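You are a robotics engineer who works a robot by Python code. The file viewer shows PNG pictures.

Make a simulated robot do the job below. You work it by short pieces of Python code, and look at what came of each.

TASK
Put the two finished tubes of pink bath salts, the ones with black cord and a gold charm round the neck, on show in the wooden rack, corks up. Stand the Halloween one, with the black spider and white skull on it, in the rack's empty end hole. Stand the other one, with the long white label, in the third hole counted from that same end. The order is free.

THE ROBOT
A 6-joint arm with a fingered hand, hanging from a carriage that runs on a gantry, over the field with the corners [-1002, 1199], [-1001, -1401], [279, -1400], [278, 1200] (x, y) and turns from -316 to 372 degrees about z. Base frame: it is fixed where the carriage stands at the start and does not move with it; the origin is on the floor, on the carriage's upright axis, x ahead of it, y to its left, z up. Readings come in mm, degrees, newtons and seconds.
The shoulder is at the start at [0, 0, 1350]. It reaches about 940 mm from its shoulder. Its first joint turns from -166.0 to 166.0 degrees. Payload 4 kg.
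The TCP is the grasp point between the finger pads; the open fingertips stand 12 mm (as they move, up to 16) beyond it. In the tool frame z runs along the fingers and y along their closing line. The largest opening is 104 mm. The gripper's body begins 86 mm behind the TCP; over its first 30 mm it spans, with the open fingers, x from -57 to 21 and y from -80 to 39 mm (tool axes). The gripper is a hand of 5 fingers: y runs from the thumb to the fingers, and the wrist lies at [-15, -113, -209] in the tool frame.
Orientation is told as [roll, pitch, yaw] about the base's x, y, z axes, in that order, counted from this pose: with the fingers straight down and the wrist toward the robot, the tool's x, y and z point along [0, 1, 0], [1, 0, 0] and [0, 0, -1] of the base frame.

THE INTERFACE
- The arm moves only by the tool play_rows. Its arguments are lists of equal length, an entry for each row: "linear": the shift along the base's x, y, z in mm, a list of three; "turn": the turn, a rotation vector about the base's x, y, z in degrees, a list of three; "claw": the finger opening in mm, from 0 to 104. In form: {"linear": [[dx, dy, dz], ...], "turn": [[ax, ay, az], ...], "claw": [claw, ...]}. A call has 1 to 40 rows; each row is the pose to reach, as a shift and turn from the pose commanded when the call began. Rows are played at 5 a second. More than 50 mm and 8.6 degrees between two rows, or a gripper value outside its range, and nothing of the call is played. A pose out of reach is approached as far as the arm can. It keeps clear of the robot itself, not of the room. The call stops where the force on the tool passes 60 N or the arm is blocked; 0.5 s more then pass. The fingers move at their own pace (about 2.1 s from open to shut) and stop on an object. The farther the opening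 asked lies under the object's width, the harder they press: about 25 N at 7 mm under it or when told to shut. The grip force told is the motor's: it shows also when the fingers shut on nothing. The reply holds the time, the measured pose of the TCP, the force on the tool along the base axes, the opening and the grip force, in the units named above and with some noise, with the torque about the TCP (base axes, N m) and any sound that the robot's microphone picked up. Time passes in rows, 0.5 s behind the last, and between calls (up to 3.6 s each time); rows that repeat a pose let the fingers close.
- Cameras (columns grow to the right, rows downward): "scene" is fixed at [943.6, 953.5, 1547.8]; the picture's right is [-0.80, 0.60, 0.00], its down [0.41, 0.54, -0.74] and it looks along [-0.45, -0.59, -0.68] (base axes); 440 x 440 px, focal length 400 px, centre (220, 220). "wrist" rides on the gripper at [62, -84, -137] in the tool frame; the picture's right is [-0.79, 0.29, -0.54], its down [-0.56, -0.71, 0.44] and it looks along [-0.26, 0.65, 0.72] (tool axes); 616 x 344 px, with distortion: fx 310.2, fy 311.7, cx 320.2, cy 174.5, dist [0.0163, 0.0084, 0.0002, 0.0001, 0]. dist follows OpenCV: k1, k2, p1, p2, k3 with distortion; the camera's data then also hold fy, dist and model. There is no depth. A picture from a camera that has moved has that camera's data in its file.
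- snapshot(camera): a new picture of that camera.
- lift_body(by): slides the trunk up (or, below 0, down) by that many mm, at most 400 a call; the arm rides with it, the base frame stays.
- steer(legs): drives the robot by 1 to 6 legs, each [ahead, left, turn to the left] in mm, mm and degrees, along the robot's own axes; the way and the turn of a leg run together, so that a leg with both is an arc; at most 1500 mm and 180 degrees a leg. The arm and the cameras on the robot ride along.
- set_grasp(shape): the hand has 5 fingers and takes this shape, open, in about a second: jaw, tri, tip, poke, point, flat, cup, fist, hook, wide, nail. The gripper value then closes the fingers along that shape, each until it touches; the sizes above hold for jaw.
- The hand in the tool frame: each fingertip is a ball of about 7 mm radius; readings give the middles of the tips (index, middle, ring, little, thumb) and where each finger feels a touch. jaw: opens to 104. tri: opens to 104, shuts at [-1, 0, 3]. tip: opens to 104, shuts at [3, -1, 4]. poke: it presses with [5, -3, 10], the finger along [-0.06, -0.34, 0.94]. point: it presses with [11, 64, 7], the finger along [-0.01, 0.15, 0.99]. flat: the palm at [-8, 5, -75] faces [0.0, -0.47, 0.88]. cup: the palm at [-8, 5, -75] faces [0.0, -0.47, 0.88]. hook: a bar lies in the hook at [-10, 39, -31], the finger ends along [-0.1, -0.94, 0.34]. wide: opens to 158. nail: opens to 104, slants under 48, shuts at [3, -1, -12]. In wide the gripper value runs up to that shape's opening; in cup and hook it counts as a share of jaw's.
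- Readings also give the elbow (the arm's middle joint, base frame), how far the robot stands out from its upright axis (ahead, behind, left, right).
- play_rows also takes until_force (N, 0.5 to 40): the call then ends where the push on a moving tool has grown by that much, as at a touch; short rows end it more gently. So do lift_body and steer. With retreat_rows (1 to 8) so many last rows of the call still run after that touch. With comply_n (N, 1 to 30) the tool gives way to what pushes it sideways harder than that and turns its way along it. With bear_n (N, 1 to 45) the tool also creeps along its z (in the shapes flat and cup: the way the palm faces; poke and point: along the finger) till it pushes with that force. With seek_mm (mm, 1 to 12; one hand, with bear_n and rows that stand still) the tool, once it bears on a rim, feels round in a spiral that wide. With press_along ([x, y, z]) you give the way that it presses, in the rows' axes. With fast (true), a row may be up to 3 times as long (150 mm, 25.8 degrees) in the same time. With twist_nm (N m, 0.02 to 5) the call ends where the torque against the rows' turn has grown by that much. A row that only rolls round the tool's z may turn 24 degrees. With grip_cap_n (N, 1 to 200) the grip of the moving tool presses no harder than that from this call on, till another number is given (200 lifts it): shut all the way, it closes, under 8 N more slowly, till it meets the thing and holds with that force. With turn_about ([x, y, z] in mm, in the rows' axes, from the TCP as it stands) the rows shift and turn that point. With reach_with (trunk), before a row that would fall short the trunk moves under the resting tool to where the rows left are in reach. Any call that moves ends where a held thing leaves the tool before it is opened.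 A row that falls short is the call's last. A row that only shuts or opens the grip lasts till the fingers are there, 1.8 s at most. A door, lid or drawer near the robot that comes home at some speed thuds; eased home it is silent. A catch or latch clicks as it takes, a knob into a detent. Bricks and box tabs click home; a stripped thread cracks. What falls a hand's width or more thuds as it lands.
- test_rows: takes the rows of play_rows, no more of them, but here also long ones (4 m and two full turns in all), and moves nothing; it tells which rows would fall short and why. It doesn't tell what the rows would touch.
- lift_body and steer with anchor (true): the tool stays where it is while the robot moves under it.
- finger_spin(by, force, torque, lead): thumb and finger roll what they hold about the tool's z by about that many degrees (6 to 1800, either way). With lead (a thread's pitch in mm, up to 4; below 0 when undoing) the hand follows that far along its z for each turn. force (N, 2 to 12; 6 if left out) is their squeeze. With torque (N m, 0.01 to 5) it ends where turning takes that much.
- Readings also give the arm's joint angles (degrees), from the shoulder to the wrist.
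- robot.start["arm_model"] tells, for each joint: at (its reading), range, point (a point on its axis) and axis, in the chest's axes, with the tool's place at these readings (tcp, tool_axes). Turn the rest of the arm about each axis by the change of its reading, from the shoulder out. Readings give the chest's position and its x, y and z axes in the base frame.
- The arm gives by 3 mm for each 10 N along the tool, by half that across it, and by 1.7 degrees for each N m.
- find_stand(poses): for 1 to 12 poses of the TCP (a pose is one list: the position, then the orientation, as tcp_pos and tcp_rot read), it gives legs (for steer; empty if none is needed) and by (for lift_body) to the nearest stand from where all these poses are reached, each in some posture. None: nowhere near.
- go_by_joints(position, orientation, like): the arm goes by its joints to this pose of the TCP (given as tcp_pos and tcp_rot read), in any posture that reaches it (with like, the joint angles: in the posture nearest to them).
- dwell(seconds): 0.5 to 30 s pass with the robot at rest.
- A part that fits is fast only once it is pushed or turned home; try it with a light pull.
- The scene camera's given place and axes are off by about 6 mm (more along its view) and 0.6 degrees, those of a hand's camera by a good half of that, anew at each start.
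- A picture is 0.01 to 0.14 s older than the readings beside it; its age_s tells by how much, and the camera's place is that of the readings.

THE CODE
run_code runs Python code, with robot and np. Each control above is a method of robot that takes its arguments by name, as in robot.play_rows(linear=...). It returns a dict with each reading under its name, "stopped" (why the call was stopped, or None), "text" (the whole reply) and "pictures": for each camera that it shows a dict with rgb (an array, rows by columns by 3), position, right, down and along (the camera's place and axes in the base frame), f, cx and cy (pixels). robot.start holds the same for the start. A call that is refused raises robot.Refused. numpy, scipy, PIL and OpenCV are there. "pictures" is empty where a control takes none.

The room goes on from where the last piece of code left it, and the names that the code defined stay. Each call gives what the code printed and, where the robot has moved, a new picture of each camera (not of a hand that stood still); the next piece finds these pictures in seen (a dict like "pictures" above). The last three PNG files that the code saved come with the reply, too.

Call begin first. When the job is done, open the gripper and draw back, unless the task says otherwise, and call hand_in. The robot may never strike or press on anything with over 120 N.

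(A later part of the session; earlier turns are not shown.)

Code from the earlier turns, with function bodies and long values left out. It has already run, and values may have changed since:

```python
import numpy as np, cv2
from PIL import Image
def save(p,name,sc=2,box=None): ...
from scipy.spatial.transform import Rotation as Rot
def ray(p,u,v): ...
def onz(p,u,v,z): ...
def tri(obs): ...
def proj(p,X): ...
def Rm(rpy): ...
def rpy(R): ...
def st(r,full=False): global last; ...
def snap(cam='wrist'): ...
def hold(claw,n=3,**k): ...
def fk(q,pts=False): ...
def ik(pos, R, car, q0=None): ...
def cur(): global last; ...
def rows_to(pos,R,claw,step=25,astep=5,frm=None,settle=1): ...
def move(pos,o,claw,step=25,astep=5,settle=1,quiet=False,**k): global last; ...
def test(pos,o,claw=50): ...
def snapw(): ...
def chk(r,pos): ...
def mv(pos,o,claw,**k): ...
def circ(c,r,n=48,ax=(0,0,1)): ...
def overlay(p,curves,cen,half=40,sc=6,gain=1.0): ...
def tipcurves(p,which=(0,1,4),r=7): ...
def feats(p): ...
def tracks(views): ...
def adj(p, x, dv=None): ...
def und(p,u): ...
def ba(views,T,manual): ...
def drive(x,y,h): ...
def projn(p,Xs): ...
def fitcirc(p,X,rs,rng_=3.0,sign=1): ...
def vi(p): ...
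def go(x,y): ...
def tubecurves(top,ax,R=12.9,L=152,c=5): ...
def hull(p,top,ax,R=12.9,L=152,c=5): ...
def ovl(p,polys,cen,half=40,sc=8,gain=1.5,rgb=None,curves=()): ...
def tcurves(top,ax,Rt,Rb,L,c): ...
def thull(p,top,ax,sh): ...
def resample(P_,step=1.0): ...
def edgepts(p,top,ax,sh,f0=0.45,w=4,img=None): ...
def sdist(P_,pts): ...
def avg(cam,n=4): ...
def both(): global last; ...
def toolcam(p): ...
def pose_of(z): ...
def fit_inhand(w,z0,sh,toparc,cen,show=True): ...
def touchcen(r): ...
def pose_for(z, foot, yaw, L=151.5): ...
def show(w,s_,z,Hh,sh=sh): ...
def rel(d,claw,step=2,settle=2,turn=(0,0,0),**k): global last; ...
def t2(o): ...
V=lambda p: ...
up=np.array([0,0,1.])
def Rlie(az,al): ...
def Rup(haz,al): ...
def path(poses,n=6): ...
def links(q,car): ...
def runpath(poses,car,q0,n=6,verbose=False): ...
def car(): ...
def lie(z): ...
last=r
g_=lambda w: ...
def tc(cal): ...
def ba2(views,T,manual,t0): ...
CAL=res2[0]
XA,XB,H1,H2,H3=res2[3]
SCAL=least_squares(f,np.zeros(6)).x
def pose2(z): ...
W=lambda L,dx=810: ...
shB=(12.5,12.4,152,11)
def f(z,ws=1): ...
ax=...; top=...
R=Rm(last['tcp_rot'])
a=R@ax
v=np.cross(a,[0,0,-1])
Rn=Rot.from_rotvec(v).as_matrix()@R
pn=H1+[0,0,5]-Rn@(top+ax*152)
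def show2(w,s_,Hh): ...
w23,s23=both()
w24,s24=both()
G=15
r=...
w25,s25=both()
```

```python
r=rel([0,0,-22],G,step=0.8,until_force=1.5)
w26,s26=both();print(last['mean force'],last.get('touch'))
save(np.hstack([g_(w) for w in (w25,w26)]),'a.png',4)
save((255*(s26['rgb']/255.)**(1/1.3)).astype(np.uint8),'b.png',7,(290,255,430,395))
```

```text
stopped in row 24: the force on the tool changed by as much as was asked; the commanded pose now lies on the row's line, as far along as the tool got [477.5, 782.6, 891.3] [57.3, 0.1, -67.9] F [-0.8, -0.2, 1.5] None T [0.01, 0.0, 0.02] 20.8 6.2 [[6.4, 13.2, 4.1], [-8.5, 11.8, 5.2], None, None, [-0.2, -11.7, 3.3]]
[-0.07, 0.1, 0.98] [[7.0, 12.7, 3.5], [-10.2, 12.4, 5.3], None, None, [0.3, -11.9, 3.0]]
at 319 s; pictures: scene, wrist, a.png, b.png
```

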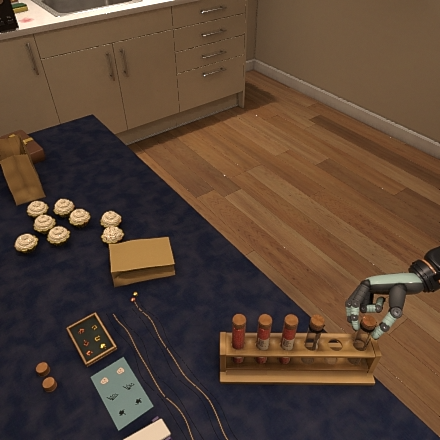

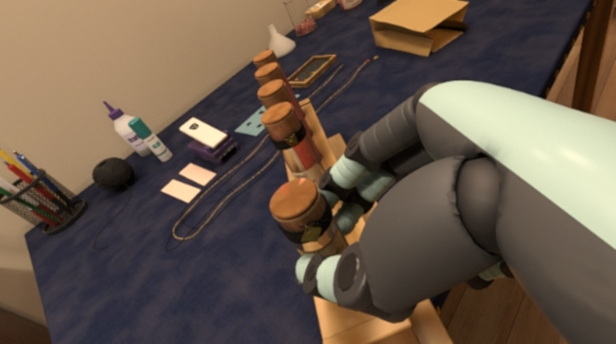

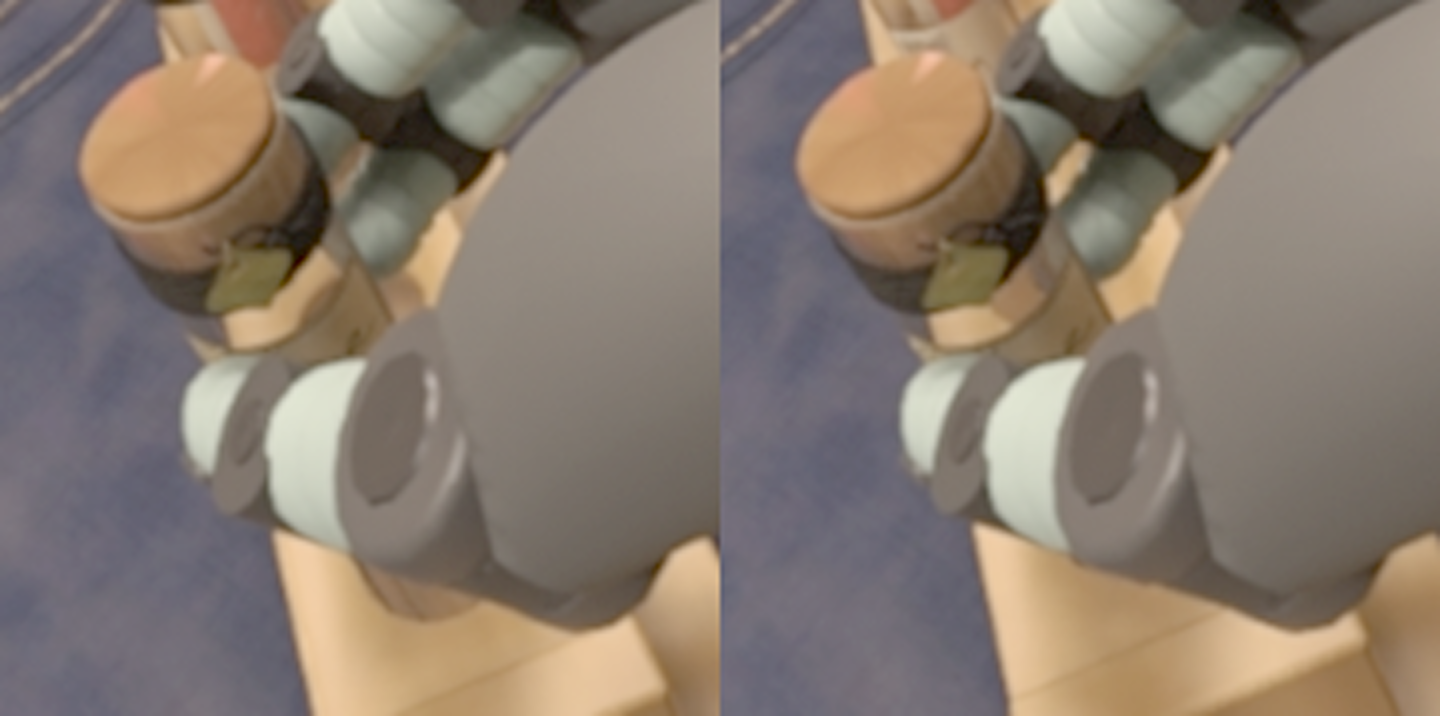

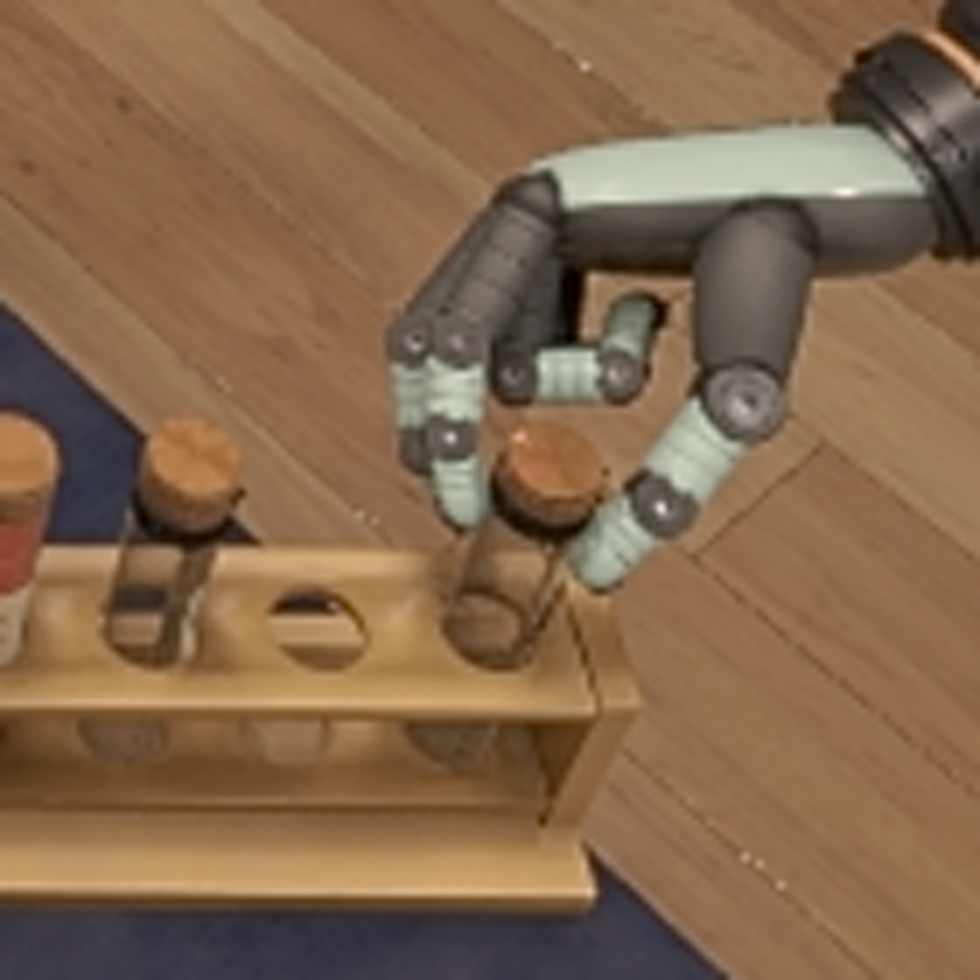

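```python
cl=[20,24,28,32,36,40,46,46,46]
r=st(robot.play_rows(linear=[[0,0,0]]*len(cl),turn=[[0,0,0]]*len(cl),claw=cl));print(r.get('touch'))
assert not r.get('touch')
r=rel([-37,-15,28],46,step=4,until_force=2.5)
if r['stopped'] is None: r=rel([-30,-12,80],46,step=12)
w27,s27=both();save(w27,'a.png',2);save(s27,'b.png',6,(210,280,400,400))
```

```text
{'stopped': None, 'tcp_pos': [477.6, 782.7, 891.1], 'tcp_rot': [57.3, 0.1, -67.9], 'contact_force': [0.0, -0.9, 0.4], 'finger_gap': 43.6, 'finger_force': 0.1, 'joint angles': [-4.7, 10.7, 0.0, 93.2, 11.0, -39.3, 66.0], 'robot x, y, heading': [-157.4, 910.4, -15.1], 'elbow': [-55.0, 887.9, 949.8]}
None
None [440.0, 766.1, 920.3] [57.3, 0.1, -67.9] F [0.1, -0.3, -0.7] [-0.51, 0.34, 0.35] T [0.03, 0.0, 0.02] 43.6 0.1 None
None [410.0, 754.5, 1001.0] [57.3, 0.1, -67.9] F [0.6, -0.7, -0.2] [-0.52, 0.41, 0.47] T [0.01, 0.0, 0.01] 43.6 0.1 None
at 329 s; pictures: scene, wrist, a.png, b.png
```

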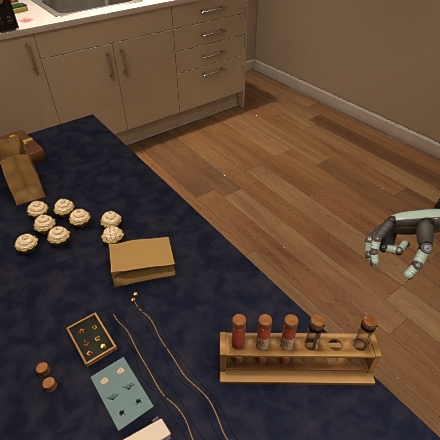

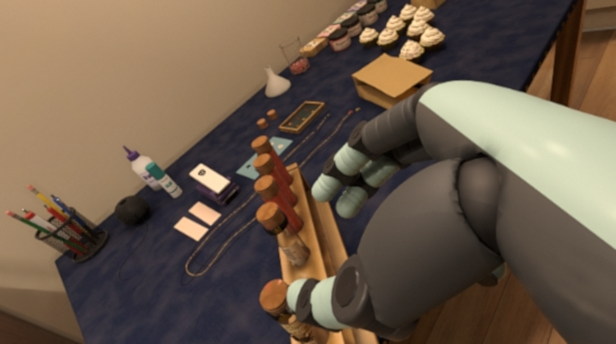

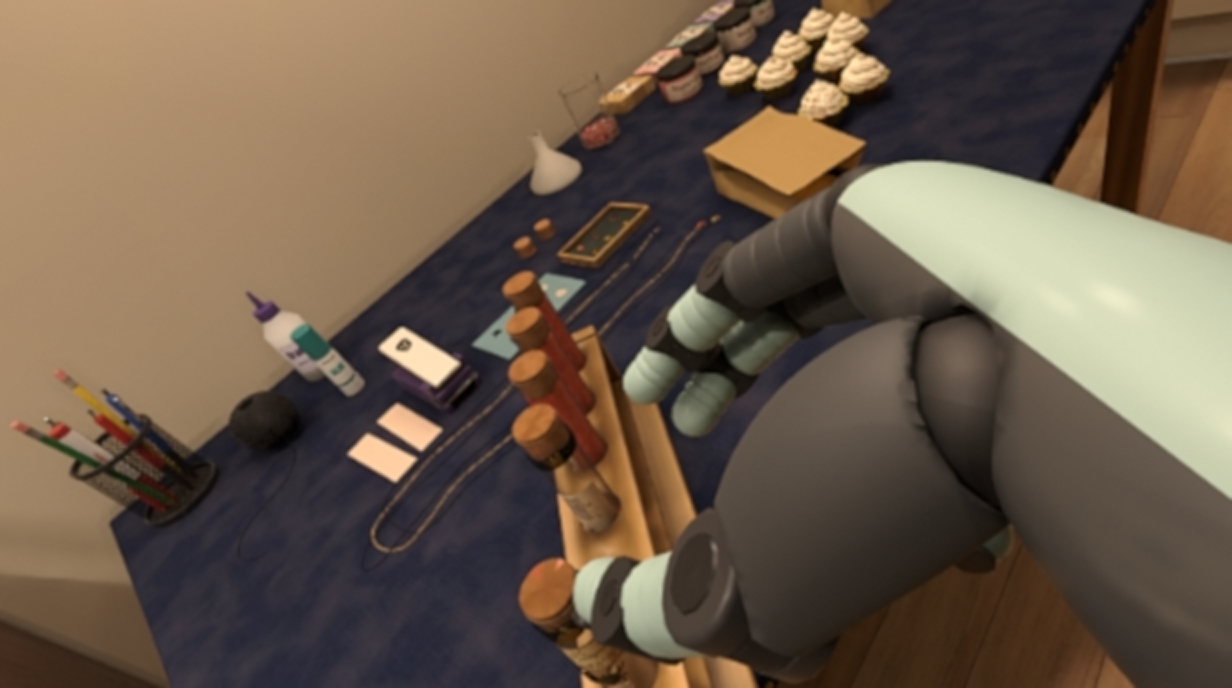

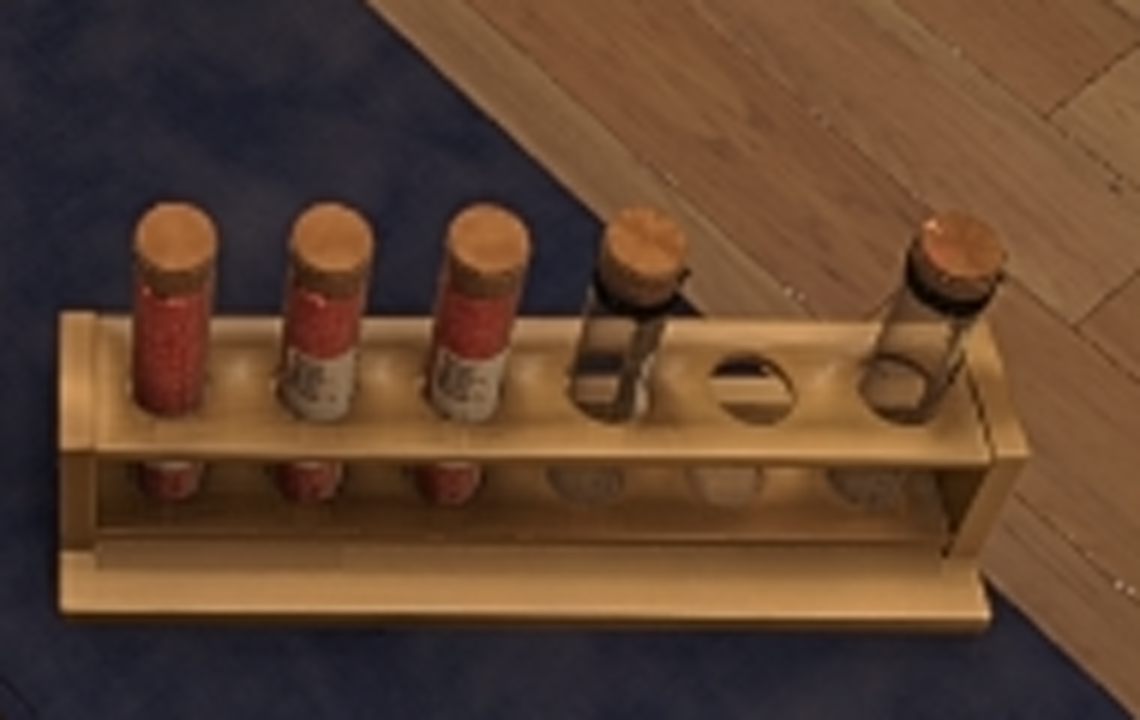

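```python
u=np.array([-0.929,0.369,0]);u/=np.linalg.norm(u);w=np.array([u[1],-u[0],0]);t_=np.radians(2.4)
eh=u*np.cos(t_)-up*np.sin(t_);ed=up*np.cos(t_)+u*np.sin(t_)
Rl=np.c_[ed,w,eh];Ol=np.array([768.2,253.2,791.5])
w0=np.array([0.51,0.86,0]);w0/=np.linalg.norm(w0);Rs=np.c_[[w0[1],-w0[0],0],w0,up];Os=np.array([783.0,240.1,762.]);print(np.linalg.det(Rl),np.linalg.det(Rs))
RT=Rs@Rl.T
def plan(al,gb=np.array([7,0,127.])):
    Rh=Rlie(np.degrees(np.arctan2(u[1],u[0])),al);p0=Ol+Rl@gb;p1=Os+Rs@gb
    rv=Rot.from_matrix(RT).as_rotvec();piv=np.array([-29.5,0,0]);out=[]
    for t in np.linspace(0,1,7):
        Rt_=Rot.from_rotvec(rv*t).as_matrix();P_=(Ol+Rl@piv)*(1-t)+(Os+Rs@piv)*t+[0,0,12]
        out.append((P_+Rt_@Rl@(gb-piv),Rt_@Rh))
    return [(p0+[0,0,100],Rh),(p0,Rh)]+out+[(p1,RT@Rh),(p1+[0,0,90],RT@Rh)]
for al_ in (45,55):
  for x,y in [(275,-50),(275,-200),(275,-320)]:
    for zc in (1250,1350,1450):
        hd=np.degrees(np.arctan2(270-y,720-x))
        print(al_,x,y,round(hd),zc,np.round(runpath(plan(al_),(x,y,hd,zc),[-15,20,0,90,50,-50,-40],1),0))
```

```text
1.0 1.0000000000000002
45 275 -50 36 1250 [ 116.   84. -115.   65.  118.  879.  115.]
45 275 -50 36 1350 [ 28.  84. -70.   2. 107. 975.  80.]
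45 275 -50 36 1450 [  53.   74.  -55.    4.   91. 1075.   61.]
45 275 -200 47 1250 [ 115.   84. -115.   63.   91.  926.   94.]
45 275 -200 47 1350 [  42.   69.  -64.    5.   81. 1019.   71.]
45 275 -200 47 1450 [  70.   60.  -49.    7.   63. 1122.   53.]
45 275 -320 53 1250 [  47.   62.  -67.    6.   63. 1010.   71.]
45 275 -320 53 1350 [  68.   55.  -53.    8.   48. 1102.   52.]
45 275 -320 53 1450 [  98.   46.  -26.   10.   12. 1205.   37.]
55 275 -50 36 1250 [  90.   84. -115.   68.  116.  877.  110.]
55 275 -50 36 1350 [ 13.  84. -69.   2. 105. 976.  83.]
55 275 -50 36 1450 [  31.   70.  -57.    3.   89. 1076.   65.]
55 275 -200 47 1250 [  5.  80. -79.   4.  88. 927.  94.]
55 275 -200 47 1350 [  23.   66.  -68.    4.   81. 1021.   74.]
55 275 -200 47 1450 [  50.   56.  -51.    7.   65. 1121.   55.]
55 275 -320 53 1250 [  32.   60.  -70.    5.   64. 1016.   72.]
55 275 -320 53 1350 [  52.   50.  -55.    8.   50. 1106.   48.]
55 275 -320 53 1450 [  84.   42.  -27.   10.   12. 1200.   42.]
at 329 s; pictures: none, as the robot has not moved
```

```python
for al_ in (50,57):
  for x,y in [(277,-80),(277,-130),(277,-180)]:
    for zc in (1270,1300,1330):
        hd=np.degrees(np.arctan2(270-y,720-x))
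        print(al_,x,y,round(hd),zc,np.round(runpath(plan(al_)[1:-1],(x,y,hd,zc),[-15,20,0,90,50,-50,-40],1),0))
runpath(plan(55),(277,-130,42,1310),[-15,20,0,90,50,-50,-40],1,True)
```

```text
50 277 -80 38 1270 [  90.   84. -115.   66.  110.  902.  102.]
50 277 -80 38 1300 [  95.   84. -115.   65.  107.  931.  102.]
50 277 -80 38 1330 [ 13.  84. -72.   3. 104. 960.  68.]
50 277 -130 42 1270 [  93.   84. -115.   65.  102.  915.   98.]
50 277 -130 42 1300 [ 102.   84. -115.   65.  100.  943.   98.]
50 277 -130 42 1330 [ 17.  80. -70.   4.  96. 973.  66.]
50 277 -180 45 1270 [ 104.   84. -115.   64.   93.  934.   92.]
50 277 -180 45 1300 [ 18.  76. -72.   5.  91. 963.  68.]
50 277 -180 45 1330 [ 24.  71. -70.   6.  88. 992.  62.]
57 277 -80 38 1270 [  71.   84. -115.   67.  108.  902.  103.]
57 277 -80 38 1300 [  78.   84. -115.   67.  107.  931.  103.]
57 277 -80 38 1330 [ 11.  84. -73.  13. 104. 961.  70.]
57 277 -130 42 1270 [  77.   84. -115.   66.  100.  915.   98.]
57 277 -130 42 1300 [  3.  84. -77.  15.  98. 944.  73.]
57 277 -130 42 1330 [  3.  79. -74.   4.  96. 974.  68.]
57 277 -180 45 1270 [  0.  81. -80.   4.  92. 936.  76.]
57 277 -180 45 1300 [  5.  76. -76.   4.  90. 966.  69.]
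57 277 -180 45 1330 [ 10.  70. -72.   5.  88. 993.  64.]
[650.  300.1 893.2] [-32.6  16.9   0.   94.   65.3 -38.  -88.5] 0.0 [315.5   9.8 961.2] [ 380.1  244.2 1013.7]
[650.  300.1 793.2] [-31.5  13.8   0.   77.9  53.2 -28.3 -68.7] 0.0 [313.  -9. 954.] [383.3 227.7 923.9]
[650.  300.1 805.2] [-31.6  13.9   0.   80.2  54.4 -29.7 -70.9] 0.0 [312.8  -8.7 954. ] [382.9 229.2 934.1]
[660.5 297.2 838.1] [-24.5  14.9   0.   92.   50.5 -49.3 -69.5] 0.0 [330.2  -8.  956.5] [428.4 217.8 992.1]
[678.4 290.2 866.5] [-14.   17.3   0.   97.9  36.  -68.  -56.5] 0.0 [359.6  -7.8 962.2] [ 493.1  189.9 1033. ]
[702.2 279.8 888.2] [  8.7  25.1   0.   93.7 -53.4 -74.6  23.3] 0.0 [438.7 -23.9 985.5] [ 634.   104.3 1070.9]
[730.  266.7 901.7] [ 18.4  36.8   0.   77.9 -81.5 -62.2  51.2] 0.0 [ 510.7  -28.1 1031.3] [ 730.    67.6 1099.6]
[759.7 251.9 906.1] [ 25.1  45.7   0.   56.7 -83.3 -49.7  51.4] 0.0 [ 559.4  -44.3 1074.2] [ 797.    27.8 1090.4]
[789.  236.5 901. ] [ 29.9  65.8   0.    3.4 -70.  -35.   26. ] 1.6 [ 627.4  -54.9 1190.4] [ 839.3   -9.5 1068.2]
[789.  236.5 889. ] [ 29.8  64.7   0.    3.8 -68.8 -34.6  24.7] 3.6 [ 624.9  -54.9 1183.3] [ 835.1   -9.5 1058.2]
[789.  236.5 979. ] [ 30.3  66.1   0.   19.3 -84.  -39.   46.8] 4.8 [ 628.4  -57.1 1192. ] [ 865.5   -7.8 1135. ]
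at 329 s; pictures: none, as the robot has not moved
```

```python
def plan2(al,waz,Osx,gb=np.array([7,0,127.]),lift=15):
    w1=np.array([np.cos(np.radians(waz)),np.sin(np.radians(waz)),0]);Rs1=np.c_[[w1[1],-w1[0],0],w1,up];Os1=np.array([*Osx,762.])
    RT1=Rs1@Rl.T;Rh=Rlie(np.degrees(np.arctan2(u[1],u[0])),al);p0=Ol+Rl@gb;p1=Os1+Rs1@gb
    dyaw=waz-np.degrees(np.arctan2(w[1],w[0]));piv=np.array([-29.5,0,0]);out=[]
    for t in np.linspace(0,1,9):
        Rt_=Rot.from_euler('z',dyaw*t,degrees=True).as_matrix()@Rot.from_rotvec(w*92.4*t,degrees=True).as_matrix()
        P_=(Ol+Rl@piv)*(1-t)+(Os1+Rs1@piv)*t+[0,0,lift]
        out.append((P_+Rt_@Rl@(gb-piv),Rt_@Rh))
    assert np.allclose(Rt_,RT1,atol=1e-3)
    return [(p0+[0,0,100],Rh),(p0,Rh)]+out+[(p1,RT1@Rh),(p1+[0,0,70],RT1@Rh)]
for al_ in (50,):
 for waz in (25,35):
  for x,y in [(200,-20),(277,-20),(200,-100),(277,-130),(120,-20)]:
    for zc in (1340,1400):
        hd=np.degrees(np.arctan2(300-y,660-x))
        print(al_,waz,x,y,round(hd),zc,np.round(runpath(plan2(al_,waz,(665,305)),(x,y,hd,zc),[-15,20,0,90,50,-50,-40],1),0))
```

```text
50 25 200 -20 35 1340 [  0.  83. -77.  83. 104. 967.  91.]
50 25 200 -20 35 1400 [   0.   71.  -68.   74.   95. 1028.   76.]
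50 25 277 -20 40 1340 [  9.  84. -81.  95. 111. 963.  97.]
50 25 277 -20 40 1400 [   0.   75.  -71.   83.  102. 1023.   83.]
50 25 200 -100 41 1340 [  0.  69. -73.  74.  91. 985.  85.]
50 25 200 -100 41 1400 [   0.   58.  -63.   59.   82. 1045.   71.]
50 25 277 -130 48 1340 [  0.  67. -76.  75. 100. 983.  91.]
50 25 277 -130 48 1400 [   0.   53.  -67.   61.   93. 1041.   75.]
50 25 120 -20 31 1340 [  0.  74. -70.  61.  93. 981.  77.]
50 25 120 -20 31 1400 [   0.   65.  -61.   49.   84. 1041.   66.]
50 35 200 -20 35 1340 [ 13.  84. -74.  72. 104. 967.  82.]
50 35 200 -20 35 1400 [   0.   79.  -67.   61.   95. 1028.   71.]
50 35 277 -20 40 1340 [ 26.  84. -79.  91. 111. 963.  88.]
50 35 277 -20 40 1400 [   2.   84.  -71.   81.  102. 1023.   81.]
50 35 200 -100 41 1340 [  0.  77. -73.  67.  91. 985.  81.]
50 35 200 -100 41 1400 [   0.   67.  -64.   56.   82. 1045.   67.]
50 35 277 -130 48 1340 [  0.  77. -76.  75.  92. 983.  90.]
50 35 277 -130 48 1400 [   0.   66.  -67.   61.   85. 1043.   75.]
50 35 120 -20 31 1340 [  0.  78. -69.  44.  93. 981.  71.]
50 35 120 -20 31 1400 [   0.   70.  -61.   22.   84. 1041.   66.]
at 329 s; pictures: none, as the robot has not moved
```

```python
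st(robot.lift_body(by=1400-last['chest position'][2]))
go(-200,300)
st(robot.steer(legs=[[0,0,45-last['robot x, y, heading'][2]]]))
PL=plan2(50,30,(665,305));cr=car()
ph=PL[0][0]+[0,0,70];q,e,el=ik(ph,PL[0][1],(250,-130,45,1400),[-30,17,0,90,60,-35,-85]);print(q,e)
pl=ph+[cr[0]-250,cr[1]+130,0];print(pl)
r=st(robot.go_by_joints(position=pl.tolist(),orientation=rpy(PL[0][1]).tolist(),like=q.tolist()))
r=robot.set_grasp(shape='wide');print(r['finger_gap'],r['fingertips'])
for c in (135,120,105,95,88):
    r=hold(c,4);print(c,r['finger_gap'],r['fingertips'])
r=hold(135,5);last=r
```

```text
{'stopped': None, 'tcp_pos': [409.7, 755.8, 1085.5], 'tcp_rot': [57.3, 0.1, -67.9], 'contact_force': [-0.4, -1.3, 0.3], 'finger_gap': 43.6, 'finger_force': 0.2, 'joint angles': [2.9, 7.4, 0.0, 117.7, 3.3, -60.6, 66.8], 'robot x, y, heading': [-153.8, 908.9, -15.2], 'elbow': [-75.3, 884.4, 1029.6]}
{'stopped': None, 'tcp_pos': [368.1, 158.7, 1087.0], 'tcp_rot': [57.3, 0.0, -67.9], 'contact_force': [0.0, -0.2, 0.3], 'finger_gap': 43.1, 'finger_force': 0.0, 'joint angles': [3.0, 7.4, 0.0, 117.7, 3.3, -60.7, 66.9], 'robot x, y, heading': [-200.4, 311.9, -15.0], 'elbow': [-115.1, 285.6, 1031.7]}
{'stopped': None, 'tcp_pos': [219.1, 725.4, 1086.6], 'tcp_rot': [57.4, 0.2, -8.1], 'contact_force': [0.5, 0.0, 0.6], 'finger_gap': 43.1, 'finger_force': 0.1, 'joint angles': [2.8, 7.4, 0.0, 117.7, 3.6, -60.7, 66.6], 'robot x, y, heading': [-196.1, 313.9, 44.7], 'elbow': [-132.5, 370.0, 1033.3]}
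[-23.8  17.3   0.   91.3  56.9 -42.6 -81.4] 0.0
[203.9 744.  963.2]
{'stopped': None, 'tcp_pos': [205.0, 744.0, 962.8], 'tcp_rot': [-49.9, 0.0, 68.1], 'contact_force': [0.0, -0.2, -0.4], 'finger_gap': 43.1, 'finger_force': 0.2, 'joint angles': [-23.6, 17.7, 0.0, 90.9, 56.7, -42.8, -81.3], 'robot x, y, heading': [-196.1, 313.9, 44.7], 'elbow': [-143.0, 453.7, 1054.7]}
147.2 [[14.0, 83.0, -15.8], [-10.1, 84.4, -13.7], [-32.7, 78.1, -15.0], [-57.9, 69.6, -30.1], [1.6, -83.5, -12.3]]
135 119.9 [[12.9, 73.9, -6.4], [-9.8, 74.7, -6.5], [-32.5, 74.5, -8.6], [-58.1, 69.1, -28.4], [0.2, -72.2, -2.7]]
120 117.2 [[12.7, 66.2, -1.3], [-10.4, 66.9, -0.7], [-31.6, 67.4, -4.1], [-55.7, 58.4, -19.9], [0.5, -68.2, -2.7]]
105 103.6 [[11.2, 54.1, 3.7], [-9.4, 59.1, 3.7], [-30.7, 59.4, -0.4], [-53.9, 51.6, -16.8], [0.3, -59.7, 1.0]]
95 96.1 [[9.6, 48.9, 5.9], [-10.3, 55.2, 4.3], [-31.3, 54.7, 1.2], [-53.0, 47.6, -14.9], [-0.1, -54.9, 2.7]]
88 91.0 [[9.7, 50.5, 5.6], [-10.2, 51.6, 3.5], [-30.6, 51.1, 0.6], [-53.1, 48.8, -15.0], [-0.5, -50.6, 2.8]]
at 353 s; pictures: scene, wrist
```

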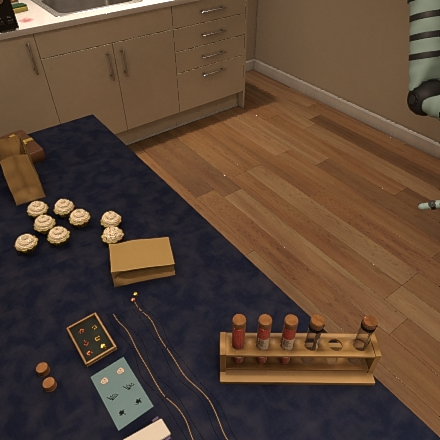

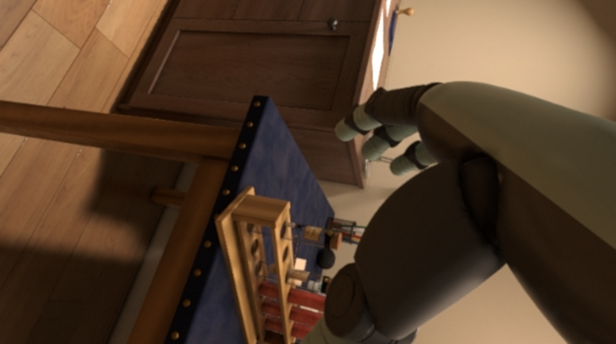

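```python
go(-150,-130)
go(250,-130)
mv(PL[0][0],PL[0][1],135,step=12)
w28,s28=both();print(last['finger_gap'],last['fingertips'])
def bagpts(O,R_):
    P_=[(-29.5,-48.5,0),(-29.5,48.5,0),(29.5,48.5,0),(29.5,-48.5,0),(-23,-48.5,151),(-23,48.5,151),(23,48.5,151),(23,-48.5,151)]
    P_=np.array([O+R_@np.array(p) for p in P_]);E=[(0,1),(1,2),(2,3),(3,0),(4,5),(5,6),(6,7),(7,4),(0,4),(1,5),(2,6),(3,7)]
    return [np.linspace(P_[a],P_[b],25) for a,b in E]
def full(p,curves,sc=2,gain=1.3):
    im=cv2.resize((255*(p['rgb']/255.)**(1/gain)).astype(np.uint8),None,fx=sc,fy=sc,interpolation=cv2.INTER_CUBIC)
    for c in curves:
        for x,y in projn(p,c)*sc:
            if abs(x)<5000 and abs(y)<5000: cv2.circle(im,(int(x),int(y)),1,(0,255,0),-1)
    return im
Image.fromarray(full(adj(w28,CAL),bagpts(Ol,Rl))).save('a.png')
Image.fromarray(overlay(adj(s28,SCAL),bagpts(Ol,Rl),(160,235),90,5,1.3)).save('b.png')
```

```text
{'stopped': None, 'tcp_pos': [246.0, 297.1, 963.3], 'tcp_rot': [-49.9, 0.0, 67.6], 'contact_force': [0.1, -0.7, -1.0], 'finger_gap': 134.6, 'finger_force': 0.1, 'joint angles': [-23.6, 17.7, 0.0, 91.0, 56.6, -42.8, -81.2], 'robot x, y, heading': [-160.7, -123.8, 44.2], 'elbow': [-106.0, 9.6, 1049.9]}
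{'stopped': None, 'tcp_pos': [655.1, 288.4, 963.5], 'tcp_rot': [-49.9, 0.0, 67.3], 'contact_force': [0.4, -0.9, 0.1], 'finger_gap': 134.6, 'finger_force': 0.0, 'joint angles': [-23.6, 17.7, 0.0, 90.9, 56.7, -42.8, -81.3], 'robot x, y, heading': [242.2, -135.3, 43.8], 'elbow': [304.3, 2.1, 1052.8]}
{'stopped': None, 'tcp_pos': [651.7, 299.7, 891.9], 'tcp_rot': [-49.8, 0.1, 68.1], 'contact_force': [-0.3, 0.2, -0.4], 'finger_gap': 134.6, 'finger_force': 0.0, 'joint angles': [-23.6, 16.2, 0.0, 79.0, 47.3, -34.7, -67.7], 'robot x, y, heading': [242.6, -135.3, 43.8], 'elbow': [299.2, -4.9, 1051.5]}
134.6 [[13.5, 73.9, -6.3], [-9.8, 73.8, -6.3], [-32.9, 73.9, -10.1], [-58.0, 68.4, -27.4], [0.3, -76.5, -5.9]]
at 361 s; pictures: scene, wrist, a.png, b.png
```

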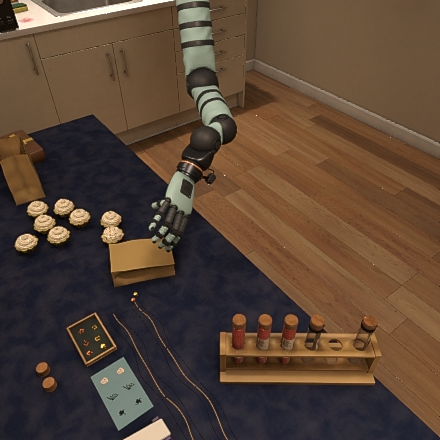

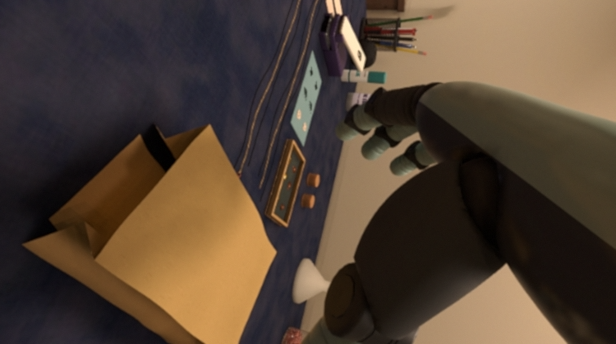

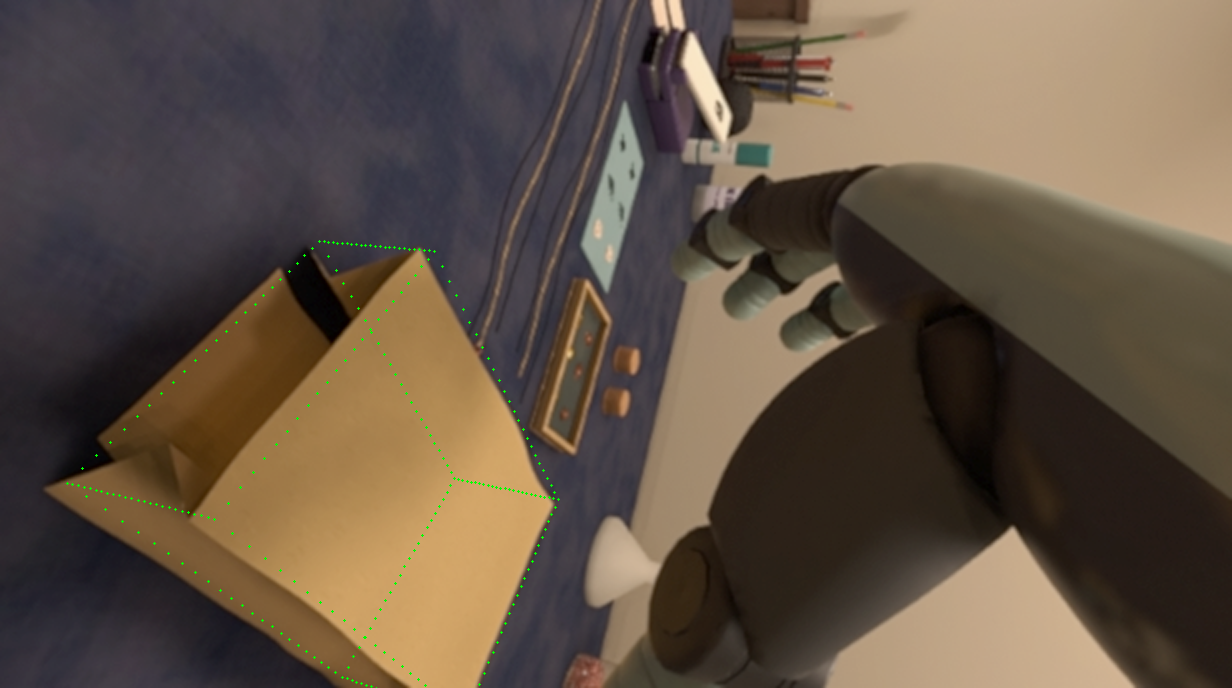

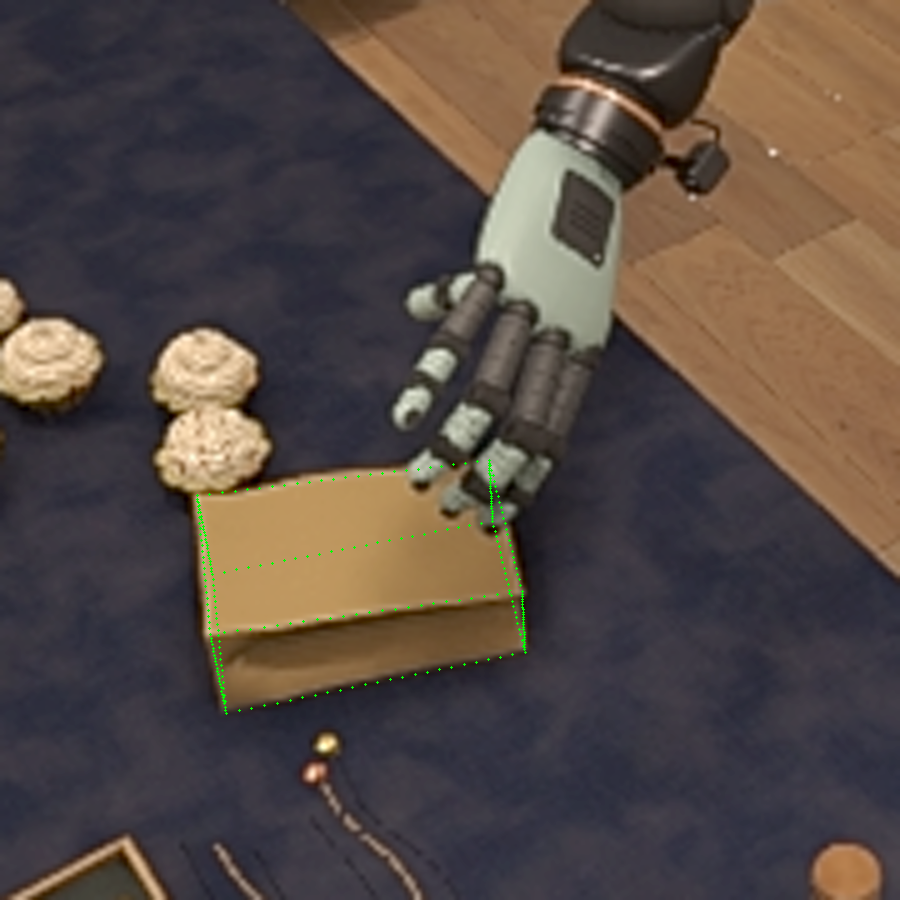

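```python
pgb=PL[1][0]+[-1,0,-3]
r=move(pgb+[0,0,45],PL[1][1],130,step=10,settle=1)
r=move(pgb,PL[1][1],130,step=4,settle=2,until_force=2);print(r.get('touch'),r['fingertips'])
w29,s29=both()
Image.fromarray(full(adj(w29,CAL),bagpts(Ol,Rl))).save('a.png')
Image.fromarray(overlay(adj(s29,SCAL),bagpts(Ol,Rl),(160,235),90,5,1.3)).save('b.png')
```

```text
{'stopped': None, 'tcp_pos': [649.4, 300.4, 834.5], 'tcp_rot': [-49.8, 0.1, 68.7], 'contact_force': [0.2, 0.2, -0.8], 'finger_gap': 129.7, 'finger_force': 0.2, 'joint angles': [-23.0, 16.5, 0.0, 67.7, 41.6, -26.7, -58.7], 'robot x, y, heading': [242.6, -135.3, 43.8], 'elbow': [301.1, -5.1, 1047.0]}
{'stopped': None, 'tcp_pos': [648.8, 299.7, 792.3], 'tcp_rot': [-50.5, -0.1, 68.2], 'contact_force': [0.6, 0.5, -0.2], 'finger_gap': 129.7, 'finger_force': 0.0, 'joint angles': [-23.0, 18.7, 0.0, 55.8, 39.5, -18.9, -52.0], 'robot x, y, heading': [242.6, -135.3, 43.8], 'elbow': [305.9, 6.8, 1055.7]}
None [[12.1, 71.4, -5.2], [-10.0, 72.2, -4.4], [-32.4, 71.2, -7.9], [-57.4, 66.0, -27.1], [-0.2, -72.8, -4.1]]
at 366 s; pictures: scene, wrist, a.png, b.png
```

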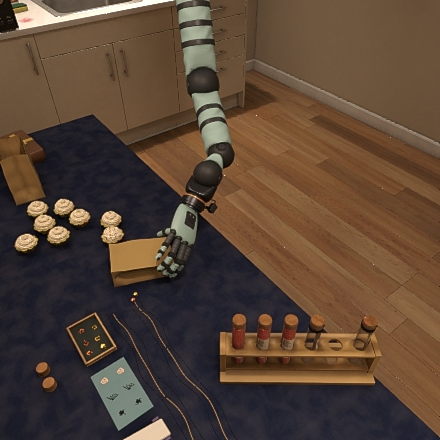

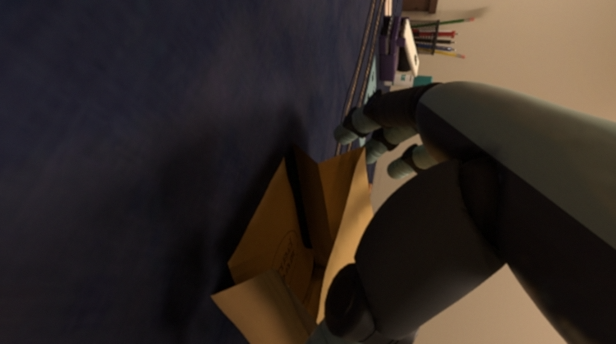

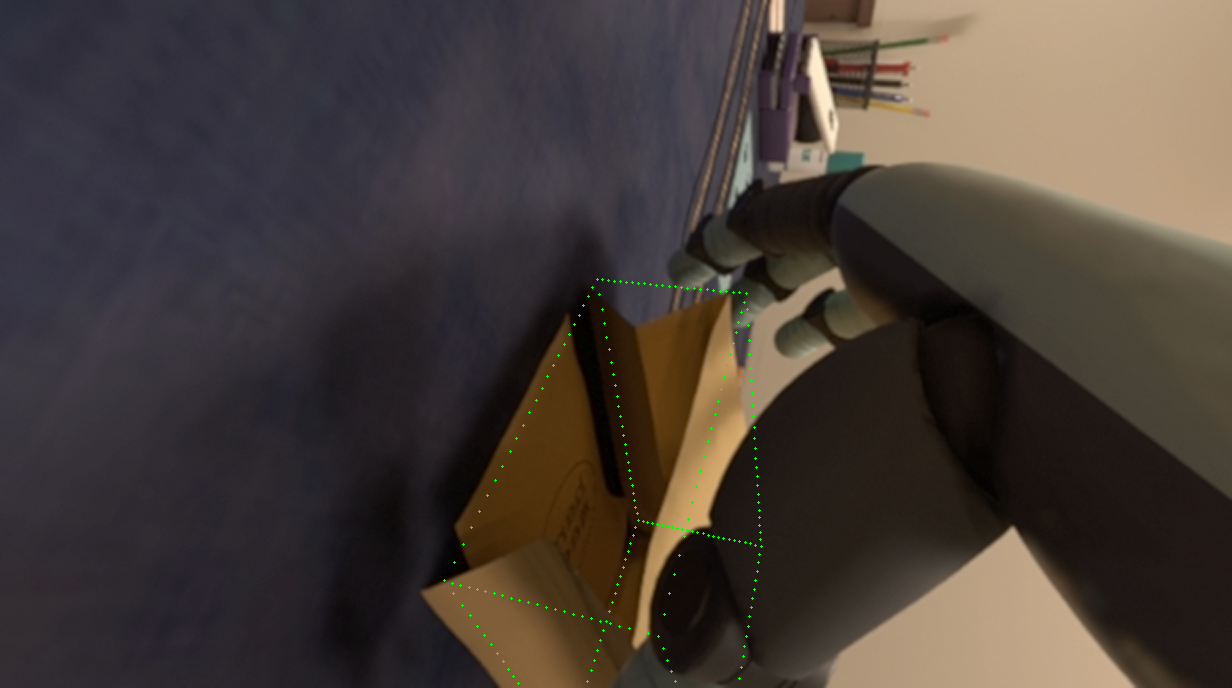

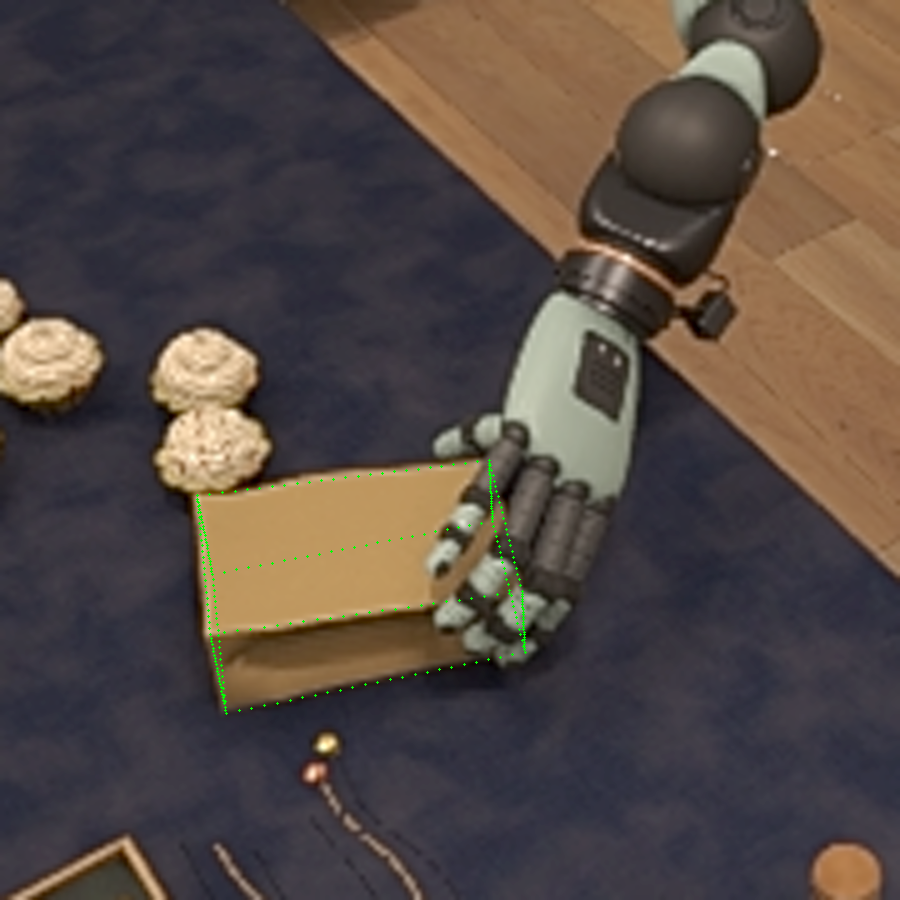

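```python
r=rel([0,0,-4],130,step=2,until_force=2)
cl=[120,112,106,102,98,94,90,86,82,78,74,70,66,66,66,66]
r=st(robot.play_rows(linear=[[0,0,0]]*len(cl),turn=[[0,0,0]]*len(cl),claw=cl,grip_cap_n=4));print(r.get('touch'),r['fingertips'])
w30,s30=both();print(last['text'])
Image.fromarray(full(adj(w30,CAL),bagpts(Ol,Rl))).save('a.png')
Image.fromarray(overlay(adj(s30,SCAL),bagpts(Ol,Rl),(160,235),90,5,1.3)).save('b.png')
```

```text
None [648.1, 299.9, 788.0] [-50.5, -0.1, 68.2] F [0.2, -0.6, -0.2] [-0.17, -0.25, -0.24] T [0.03, 0.0, 0.02] 129.7 0.1 None
{'stopped': None, 'tcp_pos': [648.0, 299.9, 788.0], 'tcp_rot': [-50.5, -0.1, 68.2], 'contact_force': [1.1, 0.1, 0.6], 'finger_gap': 82.6, 'finger_force': 4.7, 'joint angles': [-23.0, 18.9, 0.0, 54.5, 39.3, -18.2, -51.4], 'robot x, y, heading': [242.6, -135.3, 43.8], 'elbow': [310.6, 8.9, 1058.4]}
None [[9.5, 49.7, 4.9], [-10.2, 51.7, 3.9], [-30.2, 48.3, -0.1], [-53.5, 47.4, -14.5], [0.2, -39.0, 3.8]]
time_s: 372.1
tcp_pos: [648.0, 299.9, 788.0]
tcp_rot: [-50.5, -0.1, 68.2]
contact_force: [-0.5, 0.9, 0.4]
mean force: [-0.06, -0.16, 0.26]
torque: [0.0, -0.02, -0.01]
finger_gap: 80.4
finger_force: 3.8
shape: wide
fingertips: [[10.5, 48.9, 5.3], [-9.3, 51.1, 4.6], [-29.4, 47.5, 0.0], [-53.2, 45.8, -13.7], [1.6, -39.0, 3.8]]
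joint angles: [-23.0, 18.9, 0.0, 54.5, 39.3, -18.2, -51.4]
elbow: [310.6, 8.9, 1058.4]
trunk travel left (down, up): [-430.0, 168.0]
robot x, y, heading: [242.6, -135.3, 43.8]
stands out: [657.0, 94.0, 201.0, 94.0]
chest position: [247.0, -136.5, 1399.6]
chest axes: [[0.7203, 0.6937, 0.0], [-0.6937, 0.7203, 0.0], [0.0, 0.0, 1.0]]
at 372 s; pictures: scene, wrist, a.png, b.png
```

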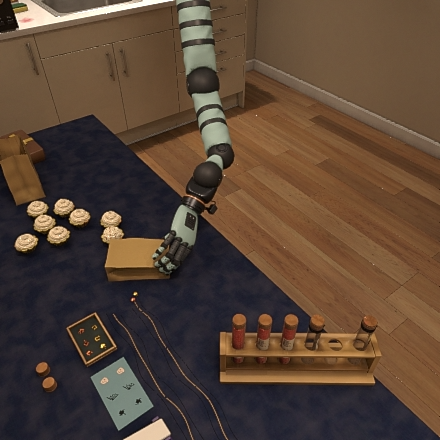

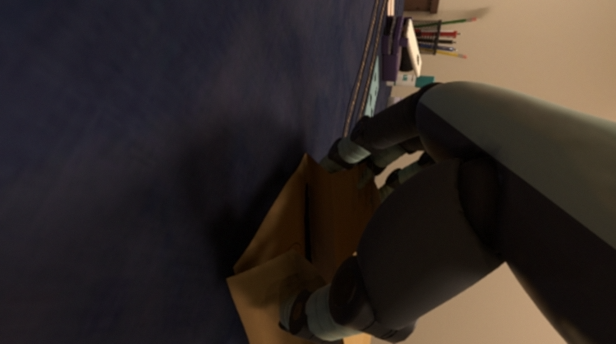

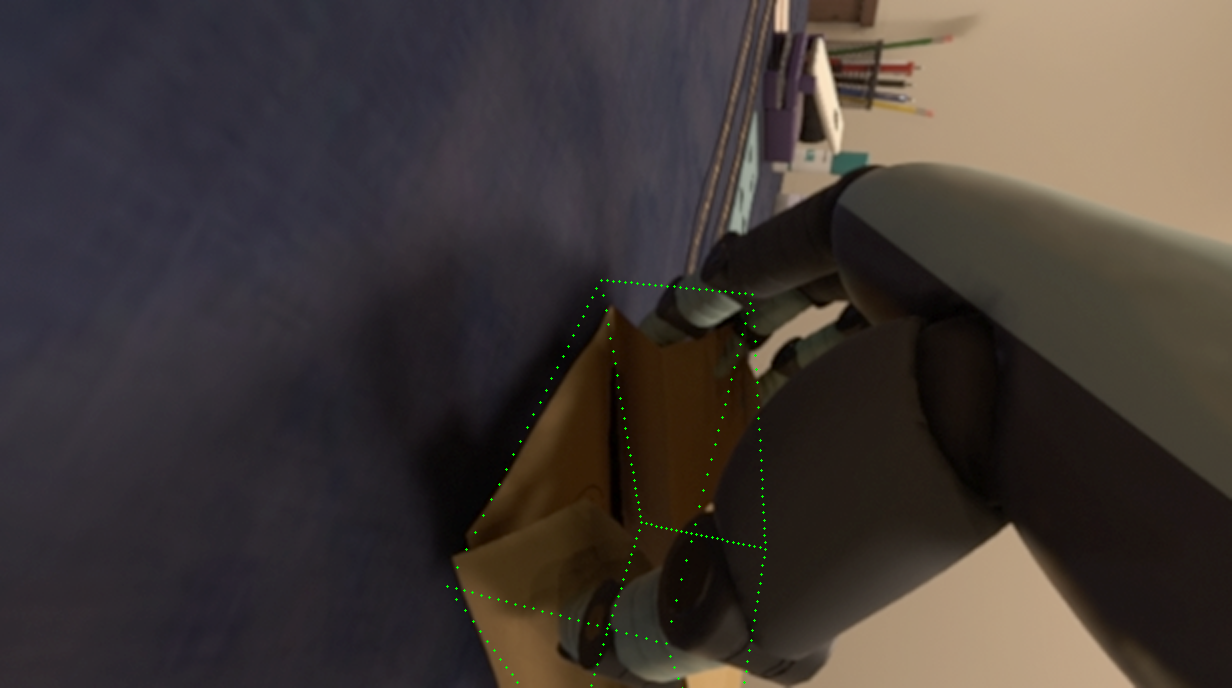

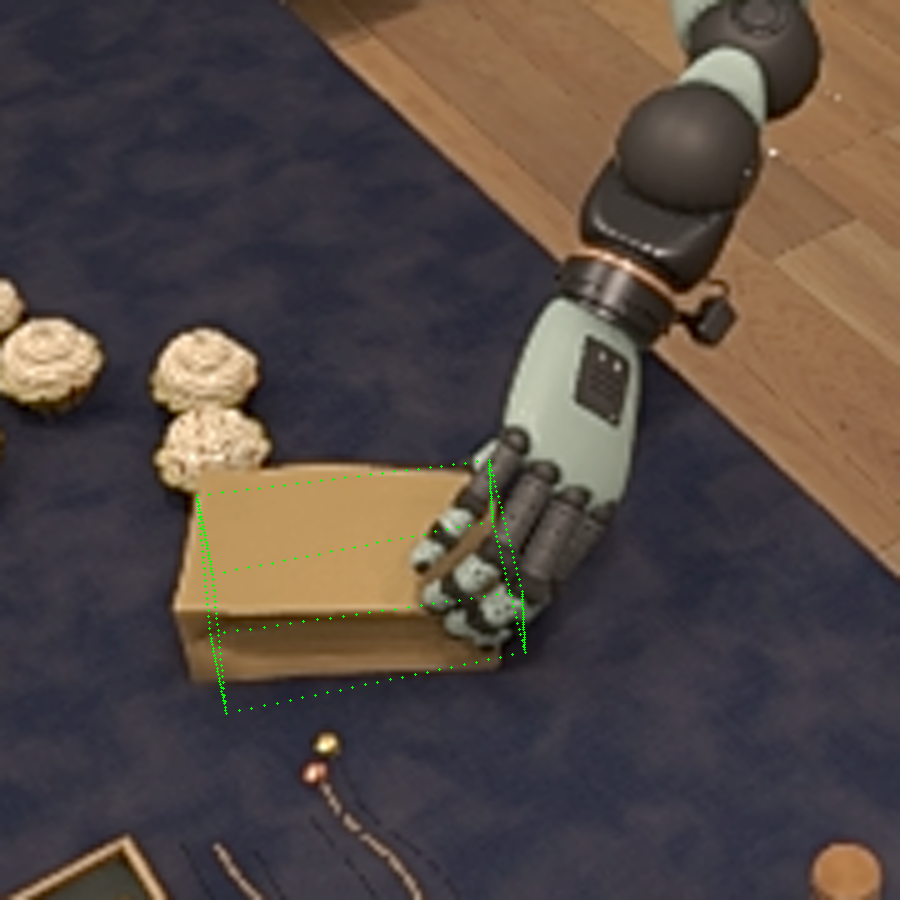

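```python
for i in range(2):
    r=robot.dwell(seconds=1.5);last=r;print(r['finger_gap'],r['finger_force'],r.get('touch'),r['fingertips'],r['mean force'])
w31,s31=both()
save((255*(w31['rgb']/255.)**(1/2.0)).astype(np.uint8),'a.png',4.5,(200,110,440,344))
save((255*(s31['rgb']/255.)**(1/1.4)).astype(np.uint8),'b.png',9,(90,200,210,310))
```

```text
70.8 4.1 None [[10.4, 45.9, 4.4], [-10.1, 48.8, 4.7], [-29.5, 44.2, 0.1], [-52.6, 43.1, -11.9], [-0.4, -33.8, 2.6]] [0.0, -0.24, -0.05]
63.6 1.4 None [[8.8, 42.8, 3.6], [-10.0, 44.3, 4.0], [-28.5, 38.9, -0.1], [-51.1, 37.8, -12.1], [-0.4, -33.8, 2.6]] [-0.07, -0.07, 0.31]
at 376 s; pictures: scene, wrist, a.png, b.png
```

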